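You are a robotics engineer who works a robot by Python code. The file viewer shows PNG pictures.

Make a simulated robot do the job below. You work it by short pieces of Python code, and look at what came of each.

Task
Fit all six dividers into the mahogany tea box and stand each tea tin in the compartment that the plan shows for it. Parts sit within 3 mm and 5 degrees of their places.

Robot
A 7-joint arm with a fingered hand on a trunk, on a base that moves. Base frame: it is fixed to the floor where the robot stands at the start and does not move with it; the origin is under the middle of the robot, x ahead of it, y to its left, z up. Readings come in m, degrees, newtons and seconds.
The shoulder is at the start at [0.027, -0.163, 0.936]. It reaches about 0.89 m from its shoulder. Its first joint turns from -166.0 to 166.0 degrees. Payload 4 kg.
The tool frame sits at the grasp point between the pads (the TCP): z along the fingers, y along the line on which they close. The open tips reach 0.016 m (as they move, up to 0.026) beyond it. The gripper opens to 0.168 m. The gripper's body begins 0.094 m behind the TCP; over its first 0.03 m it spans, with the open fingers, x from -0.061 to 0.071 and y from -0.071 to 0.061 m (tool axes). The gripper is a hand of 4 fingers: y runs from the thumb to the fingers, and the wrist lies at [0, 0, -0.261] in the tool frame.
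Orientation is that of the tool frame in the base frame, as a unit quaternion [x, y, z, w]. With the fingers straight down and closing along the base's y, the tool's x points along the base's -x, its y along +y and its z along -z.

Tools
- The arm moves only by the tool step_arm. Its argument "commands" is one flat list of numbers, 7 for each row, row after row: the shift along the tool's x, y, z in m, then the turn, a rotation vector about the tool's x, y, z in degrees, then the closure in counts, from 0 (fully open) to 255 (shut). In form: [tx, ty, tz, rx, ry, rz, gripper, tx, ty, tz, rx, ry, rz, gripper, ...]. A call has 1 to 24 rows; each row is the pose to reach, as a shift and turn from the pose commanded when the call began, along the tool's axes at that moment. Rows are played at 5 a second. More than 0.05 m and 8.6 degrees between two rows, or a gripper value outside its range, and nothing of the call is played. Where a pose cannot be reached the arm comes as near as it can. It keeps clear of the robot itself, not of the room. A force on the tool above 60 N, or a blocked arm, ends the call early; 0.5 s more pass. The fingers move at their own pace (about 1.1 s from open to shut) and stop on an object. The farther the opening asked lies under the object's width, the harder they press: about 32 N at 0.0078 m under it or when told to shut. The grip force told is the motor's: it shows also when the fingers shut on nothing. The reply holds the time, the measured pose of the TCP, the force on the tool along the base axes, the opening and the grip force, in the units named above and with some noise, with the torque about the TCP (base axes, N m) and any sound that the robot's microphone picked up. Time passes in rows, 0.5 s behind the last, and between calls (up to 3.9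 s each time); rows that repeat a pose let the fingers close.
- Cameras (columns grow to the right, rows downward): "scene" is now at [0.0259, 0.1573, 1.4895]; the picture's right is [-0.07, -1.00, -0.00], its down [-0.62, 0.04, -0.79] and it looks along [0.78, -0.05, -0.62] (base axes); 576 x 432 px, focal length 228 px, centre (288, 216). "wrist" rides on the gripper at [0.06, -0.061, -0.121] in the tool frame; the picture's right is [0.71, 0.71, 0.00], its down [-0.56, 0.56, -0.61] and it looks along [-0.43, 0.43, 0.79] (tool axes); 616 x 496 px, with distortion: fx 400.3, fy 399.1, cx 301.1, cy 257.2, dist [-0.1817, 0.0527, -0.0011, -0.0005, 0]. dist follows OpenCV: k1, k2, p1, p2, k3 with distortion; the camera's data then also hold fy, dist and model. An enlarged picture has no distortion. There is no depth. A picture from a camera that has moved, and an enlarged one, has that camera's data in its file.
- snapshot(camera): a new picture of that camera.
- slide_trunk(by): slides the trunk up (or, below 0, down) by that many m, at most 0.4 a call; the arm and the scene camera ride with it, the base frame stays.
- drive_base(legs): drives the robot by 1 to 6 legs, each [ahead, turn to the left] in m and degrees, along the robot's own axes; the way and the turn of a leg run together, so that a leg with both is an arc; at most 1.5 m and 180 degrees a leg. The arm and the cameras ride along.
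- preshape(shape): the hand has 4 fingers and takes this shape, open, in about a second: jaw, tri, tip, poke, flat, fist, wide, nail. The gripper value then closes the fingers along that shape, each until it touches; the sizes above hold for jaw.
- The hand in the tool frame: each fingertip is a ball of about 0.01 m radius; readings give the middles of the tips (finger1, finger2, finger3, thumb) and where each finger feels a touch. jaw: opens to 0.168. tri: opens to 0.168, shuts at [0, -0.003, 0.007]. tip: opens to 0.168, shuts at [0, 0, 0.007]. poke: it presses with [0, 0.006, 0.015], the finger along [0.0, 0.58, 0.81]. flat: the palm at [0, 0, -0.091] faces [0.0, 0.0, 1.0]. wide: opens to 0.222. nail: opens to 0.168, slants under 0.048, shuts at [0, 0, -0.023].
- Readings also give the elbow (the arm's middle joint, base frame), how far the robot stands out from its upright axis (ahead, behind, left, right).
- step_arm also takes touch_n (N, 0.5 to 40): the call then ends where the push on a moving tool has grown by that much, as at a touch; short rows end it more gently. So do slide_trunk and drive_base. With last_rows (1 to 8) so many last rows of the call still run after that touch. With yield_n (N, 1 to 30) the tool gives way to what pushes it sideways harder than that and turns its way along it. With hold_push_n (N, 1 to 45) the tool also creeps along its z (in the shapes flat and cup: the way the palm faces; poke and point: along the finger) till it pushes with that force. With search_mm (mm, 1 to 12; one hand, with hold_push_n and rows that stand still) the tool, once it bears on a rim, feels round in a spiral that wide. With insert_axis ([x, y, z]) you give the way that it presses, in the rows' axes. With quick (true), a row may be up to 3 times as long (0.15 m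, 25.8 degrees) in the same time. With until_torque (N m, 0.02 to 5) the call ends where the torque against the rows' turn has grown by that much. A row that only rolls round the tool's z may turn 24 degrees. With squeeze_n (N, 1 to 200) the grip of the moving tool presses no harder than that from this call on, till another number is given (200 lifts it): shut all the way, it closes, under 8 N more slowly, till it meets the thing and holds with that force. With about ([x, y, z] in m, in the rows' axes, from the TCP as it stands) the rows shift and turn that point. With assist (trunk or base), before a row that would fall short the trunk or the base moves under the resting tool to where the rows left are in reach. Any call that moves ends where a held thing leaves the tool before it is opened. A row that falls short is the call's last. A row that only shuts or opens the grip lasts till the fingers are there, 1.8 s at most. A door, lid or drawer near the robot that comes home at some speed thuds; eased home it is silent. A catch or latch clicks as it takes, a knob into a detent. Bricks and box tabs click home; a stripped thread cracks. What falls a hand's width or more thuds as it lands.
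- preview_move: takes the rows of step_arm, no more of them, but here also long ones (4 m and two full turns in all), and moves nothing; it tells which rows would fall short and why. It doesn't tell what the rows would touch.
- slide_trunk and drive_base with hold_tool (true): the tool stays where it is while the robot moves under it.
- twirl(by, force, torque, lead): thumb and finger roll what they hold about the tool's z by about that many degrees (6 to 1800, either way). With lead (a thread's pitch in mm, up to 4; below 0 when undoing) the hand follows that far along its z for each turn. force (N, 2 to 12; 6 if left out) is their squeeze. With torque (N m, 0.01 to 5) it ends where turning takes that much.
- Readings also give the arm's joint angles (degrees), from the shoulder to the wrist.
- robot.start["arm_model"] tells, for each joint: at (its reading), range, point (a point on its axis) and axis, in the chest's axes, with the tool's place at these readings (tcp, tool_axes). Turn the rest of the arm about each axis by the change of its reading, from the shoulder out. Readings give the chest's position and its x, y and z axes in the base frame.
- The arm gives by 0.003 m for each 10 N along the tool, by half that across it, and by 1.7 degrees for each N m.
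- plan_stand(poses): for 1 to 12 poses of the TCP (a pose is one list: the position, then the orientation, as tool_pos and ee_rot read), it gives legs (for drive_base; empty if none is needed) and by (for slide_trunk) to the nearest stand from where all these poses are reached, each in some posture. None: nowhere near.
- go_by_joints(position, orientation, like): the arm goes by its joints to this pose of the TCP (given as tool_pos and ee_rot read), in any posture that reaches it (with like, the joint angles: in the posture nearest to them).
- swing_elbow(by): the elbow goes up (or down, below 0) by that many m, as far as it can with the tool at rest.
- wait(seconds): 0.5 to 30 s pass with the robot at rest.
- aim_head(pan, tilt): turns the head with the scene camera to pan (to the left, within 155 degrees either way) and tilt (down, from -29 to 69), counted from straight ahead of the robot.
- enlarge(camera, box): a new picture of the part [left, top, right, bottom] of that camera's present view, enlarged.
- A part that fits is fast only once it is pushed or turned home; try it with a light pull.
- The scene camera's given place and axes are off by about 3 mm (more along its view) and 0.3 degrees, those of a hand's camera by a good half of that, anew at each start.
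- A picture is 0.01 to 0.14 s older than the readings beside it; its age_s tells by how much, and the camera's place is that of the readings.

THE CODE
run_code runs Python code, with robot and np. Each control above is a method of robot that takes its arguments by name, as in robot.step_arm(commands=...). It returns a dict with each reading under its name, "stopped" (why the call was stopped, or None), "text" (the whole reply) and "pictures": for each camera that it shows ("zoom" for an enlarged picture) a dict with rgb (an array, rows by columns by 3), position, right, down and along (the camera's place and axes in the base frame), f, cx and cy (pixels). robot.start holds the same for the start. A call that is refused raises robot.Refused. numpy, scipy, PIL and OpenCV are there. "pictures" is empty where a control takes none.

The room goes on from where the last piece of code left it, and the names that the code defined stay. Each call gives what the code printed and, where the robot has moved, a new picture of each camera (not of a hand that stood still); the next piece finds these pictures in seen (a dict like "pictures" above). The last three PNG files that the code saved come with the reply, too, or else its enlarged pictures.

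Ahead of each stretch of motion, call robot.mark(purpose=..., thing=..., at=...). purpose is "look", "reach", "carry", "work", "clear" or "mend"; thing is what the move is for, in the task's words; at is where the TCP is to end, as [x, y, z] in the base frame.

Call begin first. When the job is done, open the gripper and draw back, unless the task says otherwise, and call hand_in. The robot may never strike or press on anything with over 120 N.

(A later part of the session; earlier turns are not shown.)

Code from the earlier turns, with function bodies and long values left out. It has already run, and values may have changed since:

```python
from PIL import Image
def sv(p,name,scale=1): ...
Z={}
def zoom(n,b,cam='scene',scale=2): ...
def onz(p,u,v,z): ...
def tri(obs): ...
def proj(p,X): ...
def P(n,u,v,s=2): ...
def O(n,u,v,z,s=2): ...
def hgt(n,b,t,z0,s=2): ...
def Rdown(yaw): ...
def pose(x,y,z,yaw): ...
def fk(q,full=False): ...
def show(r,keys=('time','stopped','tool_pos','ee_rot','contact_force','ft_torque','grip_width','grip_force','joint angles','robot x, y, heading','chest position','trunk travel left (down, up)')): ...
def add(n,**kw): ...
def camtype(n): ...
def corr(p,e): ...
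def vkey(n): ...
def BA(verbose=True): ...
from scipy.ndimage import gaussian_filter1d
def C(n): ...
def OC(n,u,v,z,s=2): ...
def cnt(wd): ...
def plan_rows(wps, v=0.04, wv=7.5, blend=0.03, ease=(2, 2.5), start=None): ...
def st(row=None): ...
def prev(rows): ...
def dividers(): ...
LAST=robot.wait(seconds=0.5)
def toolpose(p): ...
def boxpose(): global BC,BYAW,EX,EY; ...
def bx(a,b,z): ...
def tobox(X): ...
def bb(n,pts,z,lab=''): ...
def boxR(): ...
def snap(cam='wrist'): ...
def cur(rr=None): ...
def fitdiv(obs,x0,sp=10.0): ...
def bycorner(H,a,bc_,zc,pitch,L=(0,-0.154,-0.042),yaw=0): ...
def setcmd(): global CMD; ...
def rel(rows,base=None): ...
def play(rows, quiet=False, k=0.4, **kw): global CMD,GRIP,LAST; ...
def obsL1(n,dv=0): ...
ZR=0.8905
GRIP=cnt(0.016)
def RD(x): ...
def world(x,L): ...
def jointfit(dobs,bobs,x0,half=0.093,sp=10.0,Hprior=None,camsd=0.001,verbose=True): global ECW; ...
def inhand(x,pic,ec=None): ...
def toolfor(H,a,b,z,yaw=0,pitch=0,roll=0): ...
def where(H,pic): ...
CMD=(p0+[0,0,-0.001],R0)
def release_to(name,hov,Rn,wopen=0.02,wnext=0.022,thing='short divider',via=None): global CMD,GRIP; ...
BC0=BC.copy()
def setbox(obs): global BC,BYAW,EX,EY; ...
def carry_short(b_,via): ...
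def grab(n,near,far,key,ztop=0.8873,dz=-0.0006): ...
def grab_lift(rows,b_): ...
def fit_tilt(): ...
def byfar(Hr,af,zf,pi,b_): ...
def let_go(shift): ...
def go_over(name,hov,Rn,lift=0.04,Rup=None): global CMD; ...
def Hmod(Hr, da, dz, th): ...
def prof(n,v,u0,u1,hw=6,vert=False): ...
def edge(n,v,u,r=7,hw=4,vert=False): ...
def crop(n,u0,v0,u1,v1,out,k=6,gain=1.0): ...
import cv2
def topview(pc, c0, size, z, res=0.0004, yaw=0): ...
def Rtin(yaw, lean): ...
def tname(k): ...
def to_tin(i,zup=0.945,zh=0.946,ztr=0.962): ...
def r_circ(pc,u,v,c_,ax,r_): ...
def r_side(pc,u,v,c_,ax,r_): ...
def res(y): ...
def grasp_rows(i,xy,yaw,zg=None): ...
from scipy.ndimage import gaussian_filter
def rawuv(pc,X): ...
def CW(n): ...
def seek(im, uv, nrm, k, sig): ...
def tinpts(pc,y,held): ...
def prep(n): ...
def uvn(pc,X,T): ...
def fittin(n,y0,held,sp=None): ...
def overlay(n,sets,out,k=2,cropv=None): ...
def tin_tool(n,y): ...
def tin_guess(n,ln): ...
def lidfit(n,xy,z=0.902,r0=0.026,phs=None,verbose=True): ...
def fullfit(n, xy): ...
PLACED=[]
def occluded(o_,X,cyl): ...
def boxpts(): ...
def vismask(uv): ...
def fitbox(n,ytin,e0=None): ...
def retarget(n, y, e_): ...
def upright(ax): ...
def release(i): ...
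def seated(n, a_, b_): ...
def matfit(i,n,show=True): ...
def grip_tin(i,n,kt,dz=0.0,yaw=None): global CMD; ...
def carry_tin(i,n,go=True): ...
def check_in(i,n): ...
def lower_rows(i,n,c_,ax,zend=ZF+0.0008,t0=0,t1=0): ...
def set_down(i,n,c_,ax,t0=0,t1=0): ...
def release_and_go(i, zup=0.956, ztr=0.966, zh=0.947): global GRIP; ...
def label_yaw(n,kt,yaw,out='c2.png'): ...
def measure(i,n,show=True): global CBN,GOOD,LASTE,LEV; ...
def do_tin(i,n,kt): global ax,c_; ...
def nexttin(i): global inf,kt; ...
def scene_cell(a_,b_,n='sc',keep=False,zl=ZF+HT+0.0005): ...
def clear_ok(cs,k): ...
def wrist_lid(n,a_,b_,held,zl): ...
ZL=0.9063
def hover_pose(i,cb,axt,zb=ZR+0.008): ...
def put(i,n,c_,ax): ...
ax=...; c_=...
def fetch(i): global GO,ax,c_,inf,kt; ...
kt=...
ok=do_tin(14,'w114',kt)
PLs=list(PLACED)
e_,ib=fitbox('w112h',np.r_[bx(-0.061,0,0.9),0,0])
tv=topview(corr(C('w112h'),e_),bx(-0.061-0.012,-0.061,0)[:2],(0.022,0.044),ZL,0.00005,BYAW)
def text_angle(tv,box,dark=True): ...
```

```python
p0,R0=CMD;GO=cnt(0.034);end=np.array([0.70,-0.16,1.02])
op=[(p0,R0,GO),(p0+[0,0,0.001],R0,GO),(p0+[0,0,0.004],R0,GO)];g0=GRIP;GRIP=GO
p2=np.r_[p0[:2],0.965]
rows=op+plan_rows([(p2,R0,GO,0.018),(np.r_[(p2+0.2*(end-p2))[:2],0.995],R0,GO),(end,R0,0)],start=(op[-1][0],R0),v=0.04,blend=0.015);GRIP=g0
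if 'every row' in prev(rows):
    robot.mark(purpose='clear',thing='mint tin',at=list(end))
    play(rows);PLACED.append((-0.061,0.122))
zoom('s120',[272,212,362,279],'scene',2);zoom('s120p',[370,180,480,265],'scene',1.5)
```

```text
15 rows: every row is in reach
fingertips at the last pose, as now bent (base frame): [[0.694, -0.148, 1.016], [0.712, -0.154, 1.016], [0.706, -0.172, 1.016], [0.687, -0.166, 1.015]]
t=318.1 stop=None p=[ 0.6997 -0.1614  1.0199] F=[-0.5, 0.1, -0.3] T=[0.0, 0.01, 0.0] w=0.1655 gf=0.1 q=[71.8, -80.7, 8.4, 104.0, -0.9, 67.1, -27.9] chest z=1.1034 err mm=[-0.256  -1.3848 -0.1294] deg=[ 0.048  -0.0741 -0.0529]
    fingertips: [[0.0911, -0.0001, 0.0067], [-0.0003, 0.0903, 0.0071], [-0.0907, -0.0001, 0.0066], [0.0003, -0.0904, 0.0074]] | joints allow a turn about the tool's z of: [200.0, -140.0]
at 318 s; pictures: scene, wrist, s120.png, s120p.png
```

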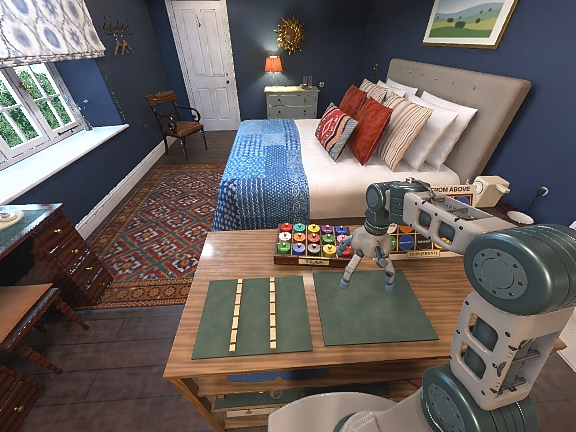

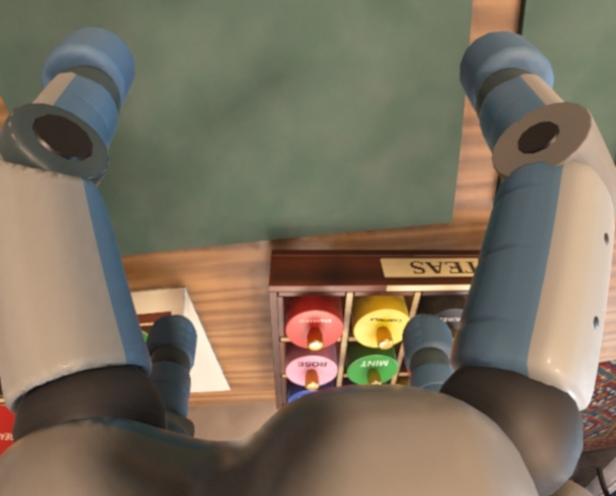

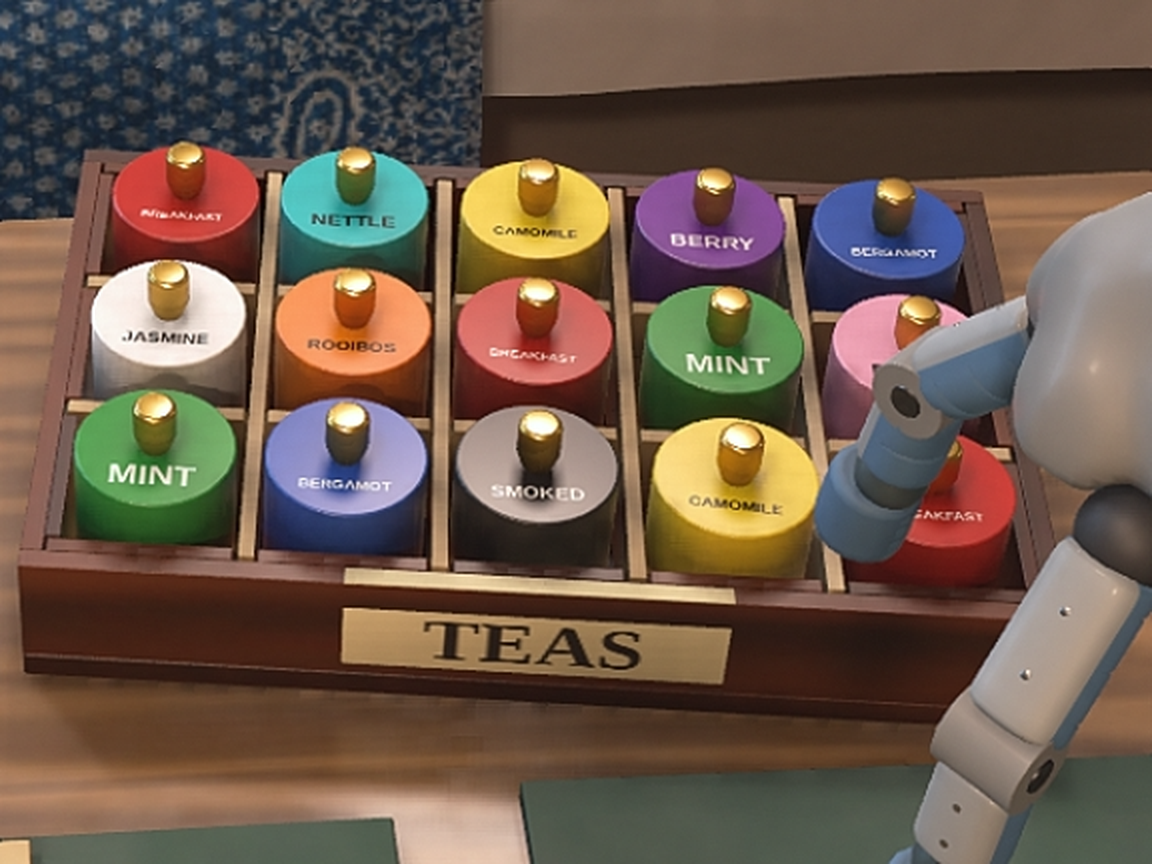

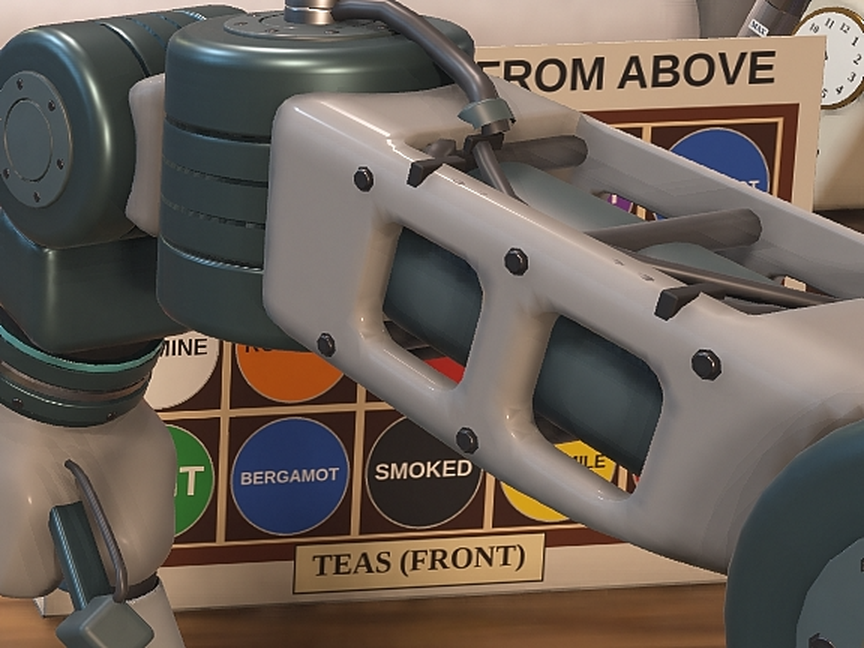

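```python
for ab in [(-0.061,0.122),(-0.061,0.061),(0.061,0.061),(0,0.122)]: scene_cell(*ab,zl=ZL)
bb('s120',[(19,565),(86,150),(982,190)],ZR)
print('box moved mm',np.round((BC-BC0)*1000,1))
sv(Z['plan'],'c1.png',1.3)
zoom('w120',[255,255,470,410],'wrist',1.3)
```

```text
(-0.061, 0.122) off [-1.2  0.1] r 25.67 box shift [0.2 0.3] rms 0.44 21
(-0.061, 0.061) off [-0.5  0.4] r 25.47 box shift [0.1 0.4] rms 0.56 17
(0.061, 0.061) off [-269713.5    2429.7] r 25.9 box shift [2248465.7 -726032.9] rms 0.0 8
(0, 0.122) off [ 0. -0.] r 25.9 box shift [ 494951.  -159607.1] rms 0.0 23
 s120 (-100.7,161.8) (101.2,162.0) (101.1,-161.8)
box moved mm [-0.7 20.7  0.1]
at 318 s; pictures: c1.png, w120.png
```

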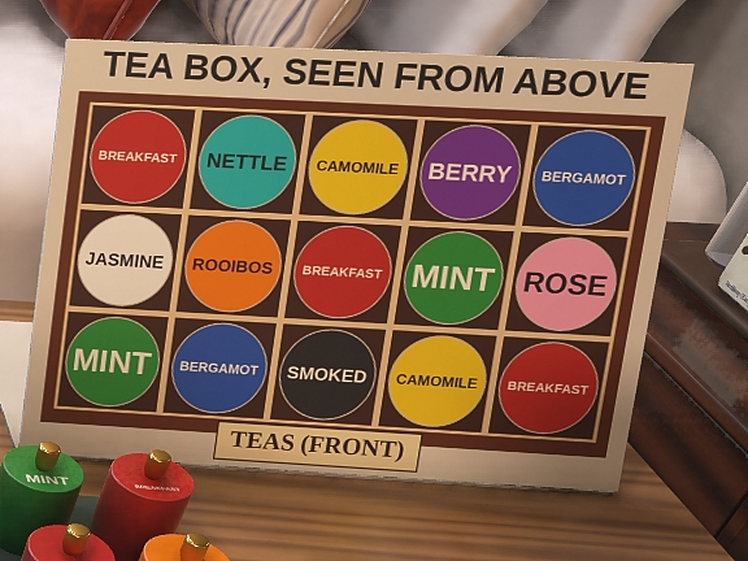

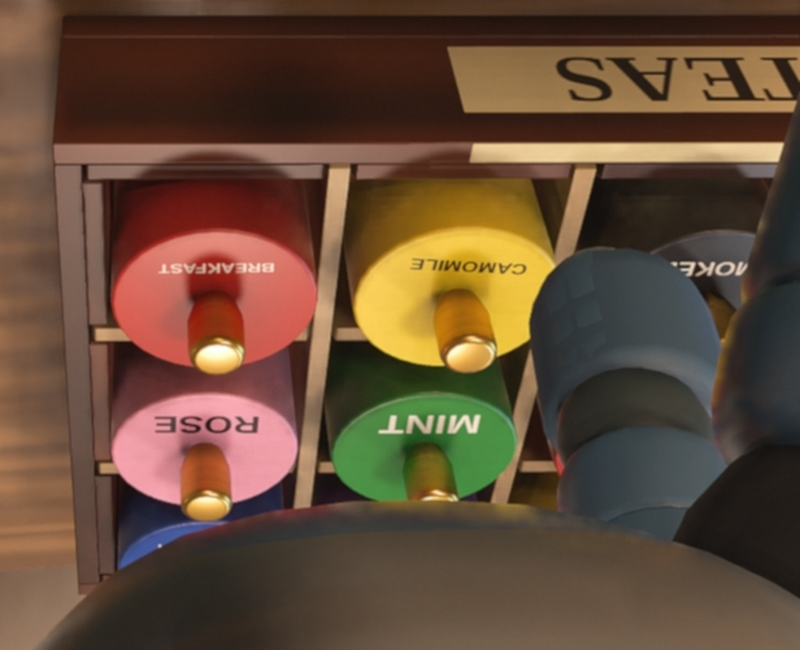

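Request:
hand_in()

```text
Handed in.
```

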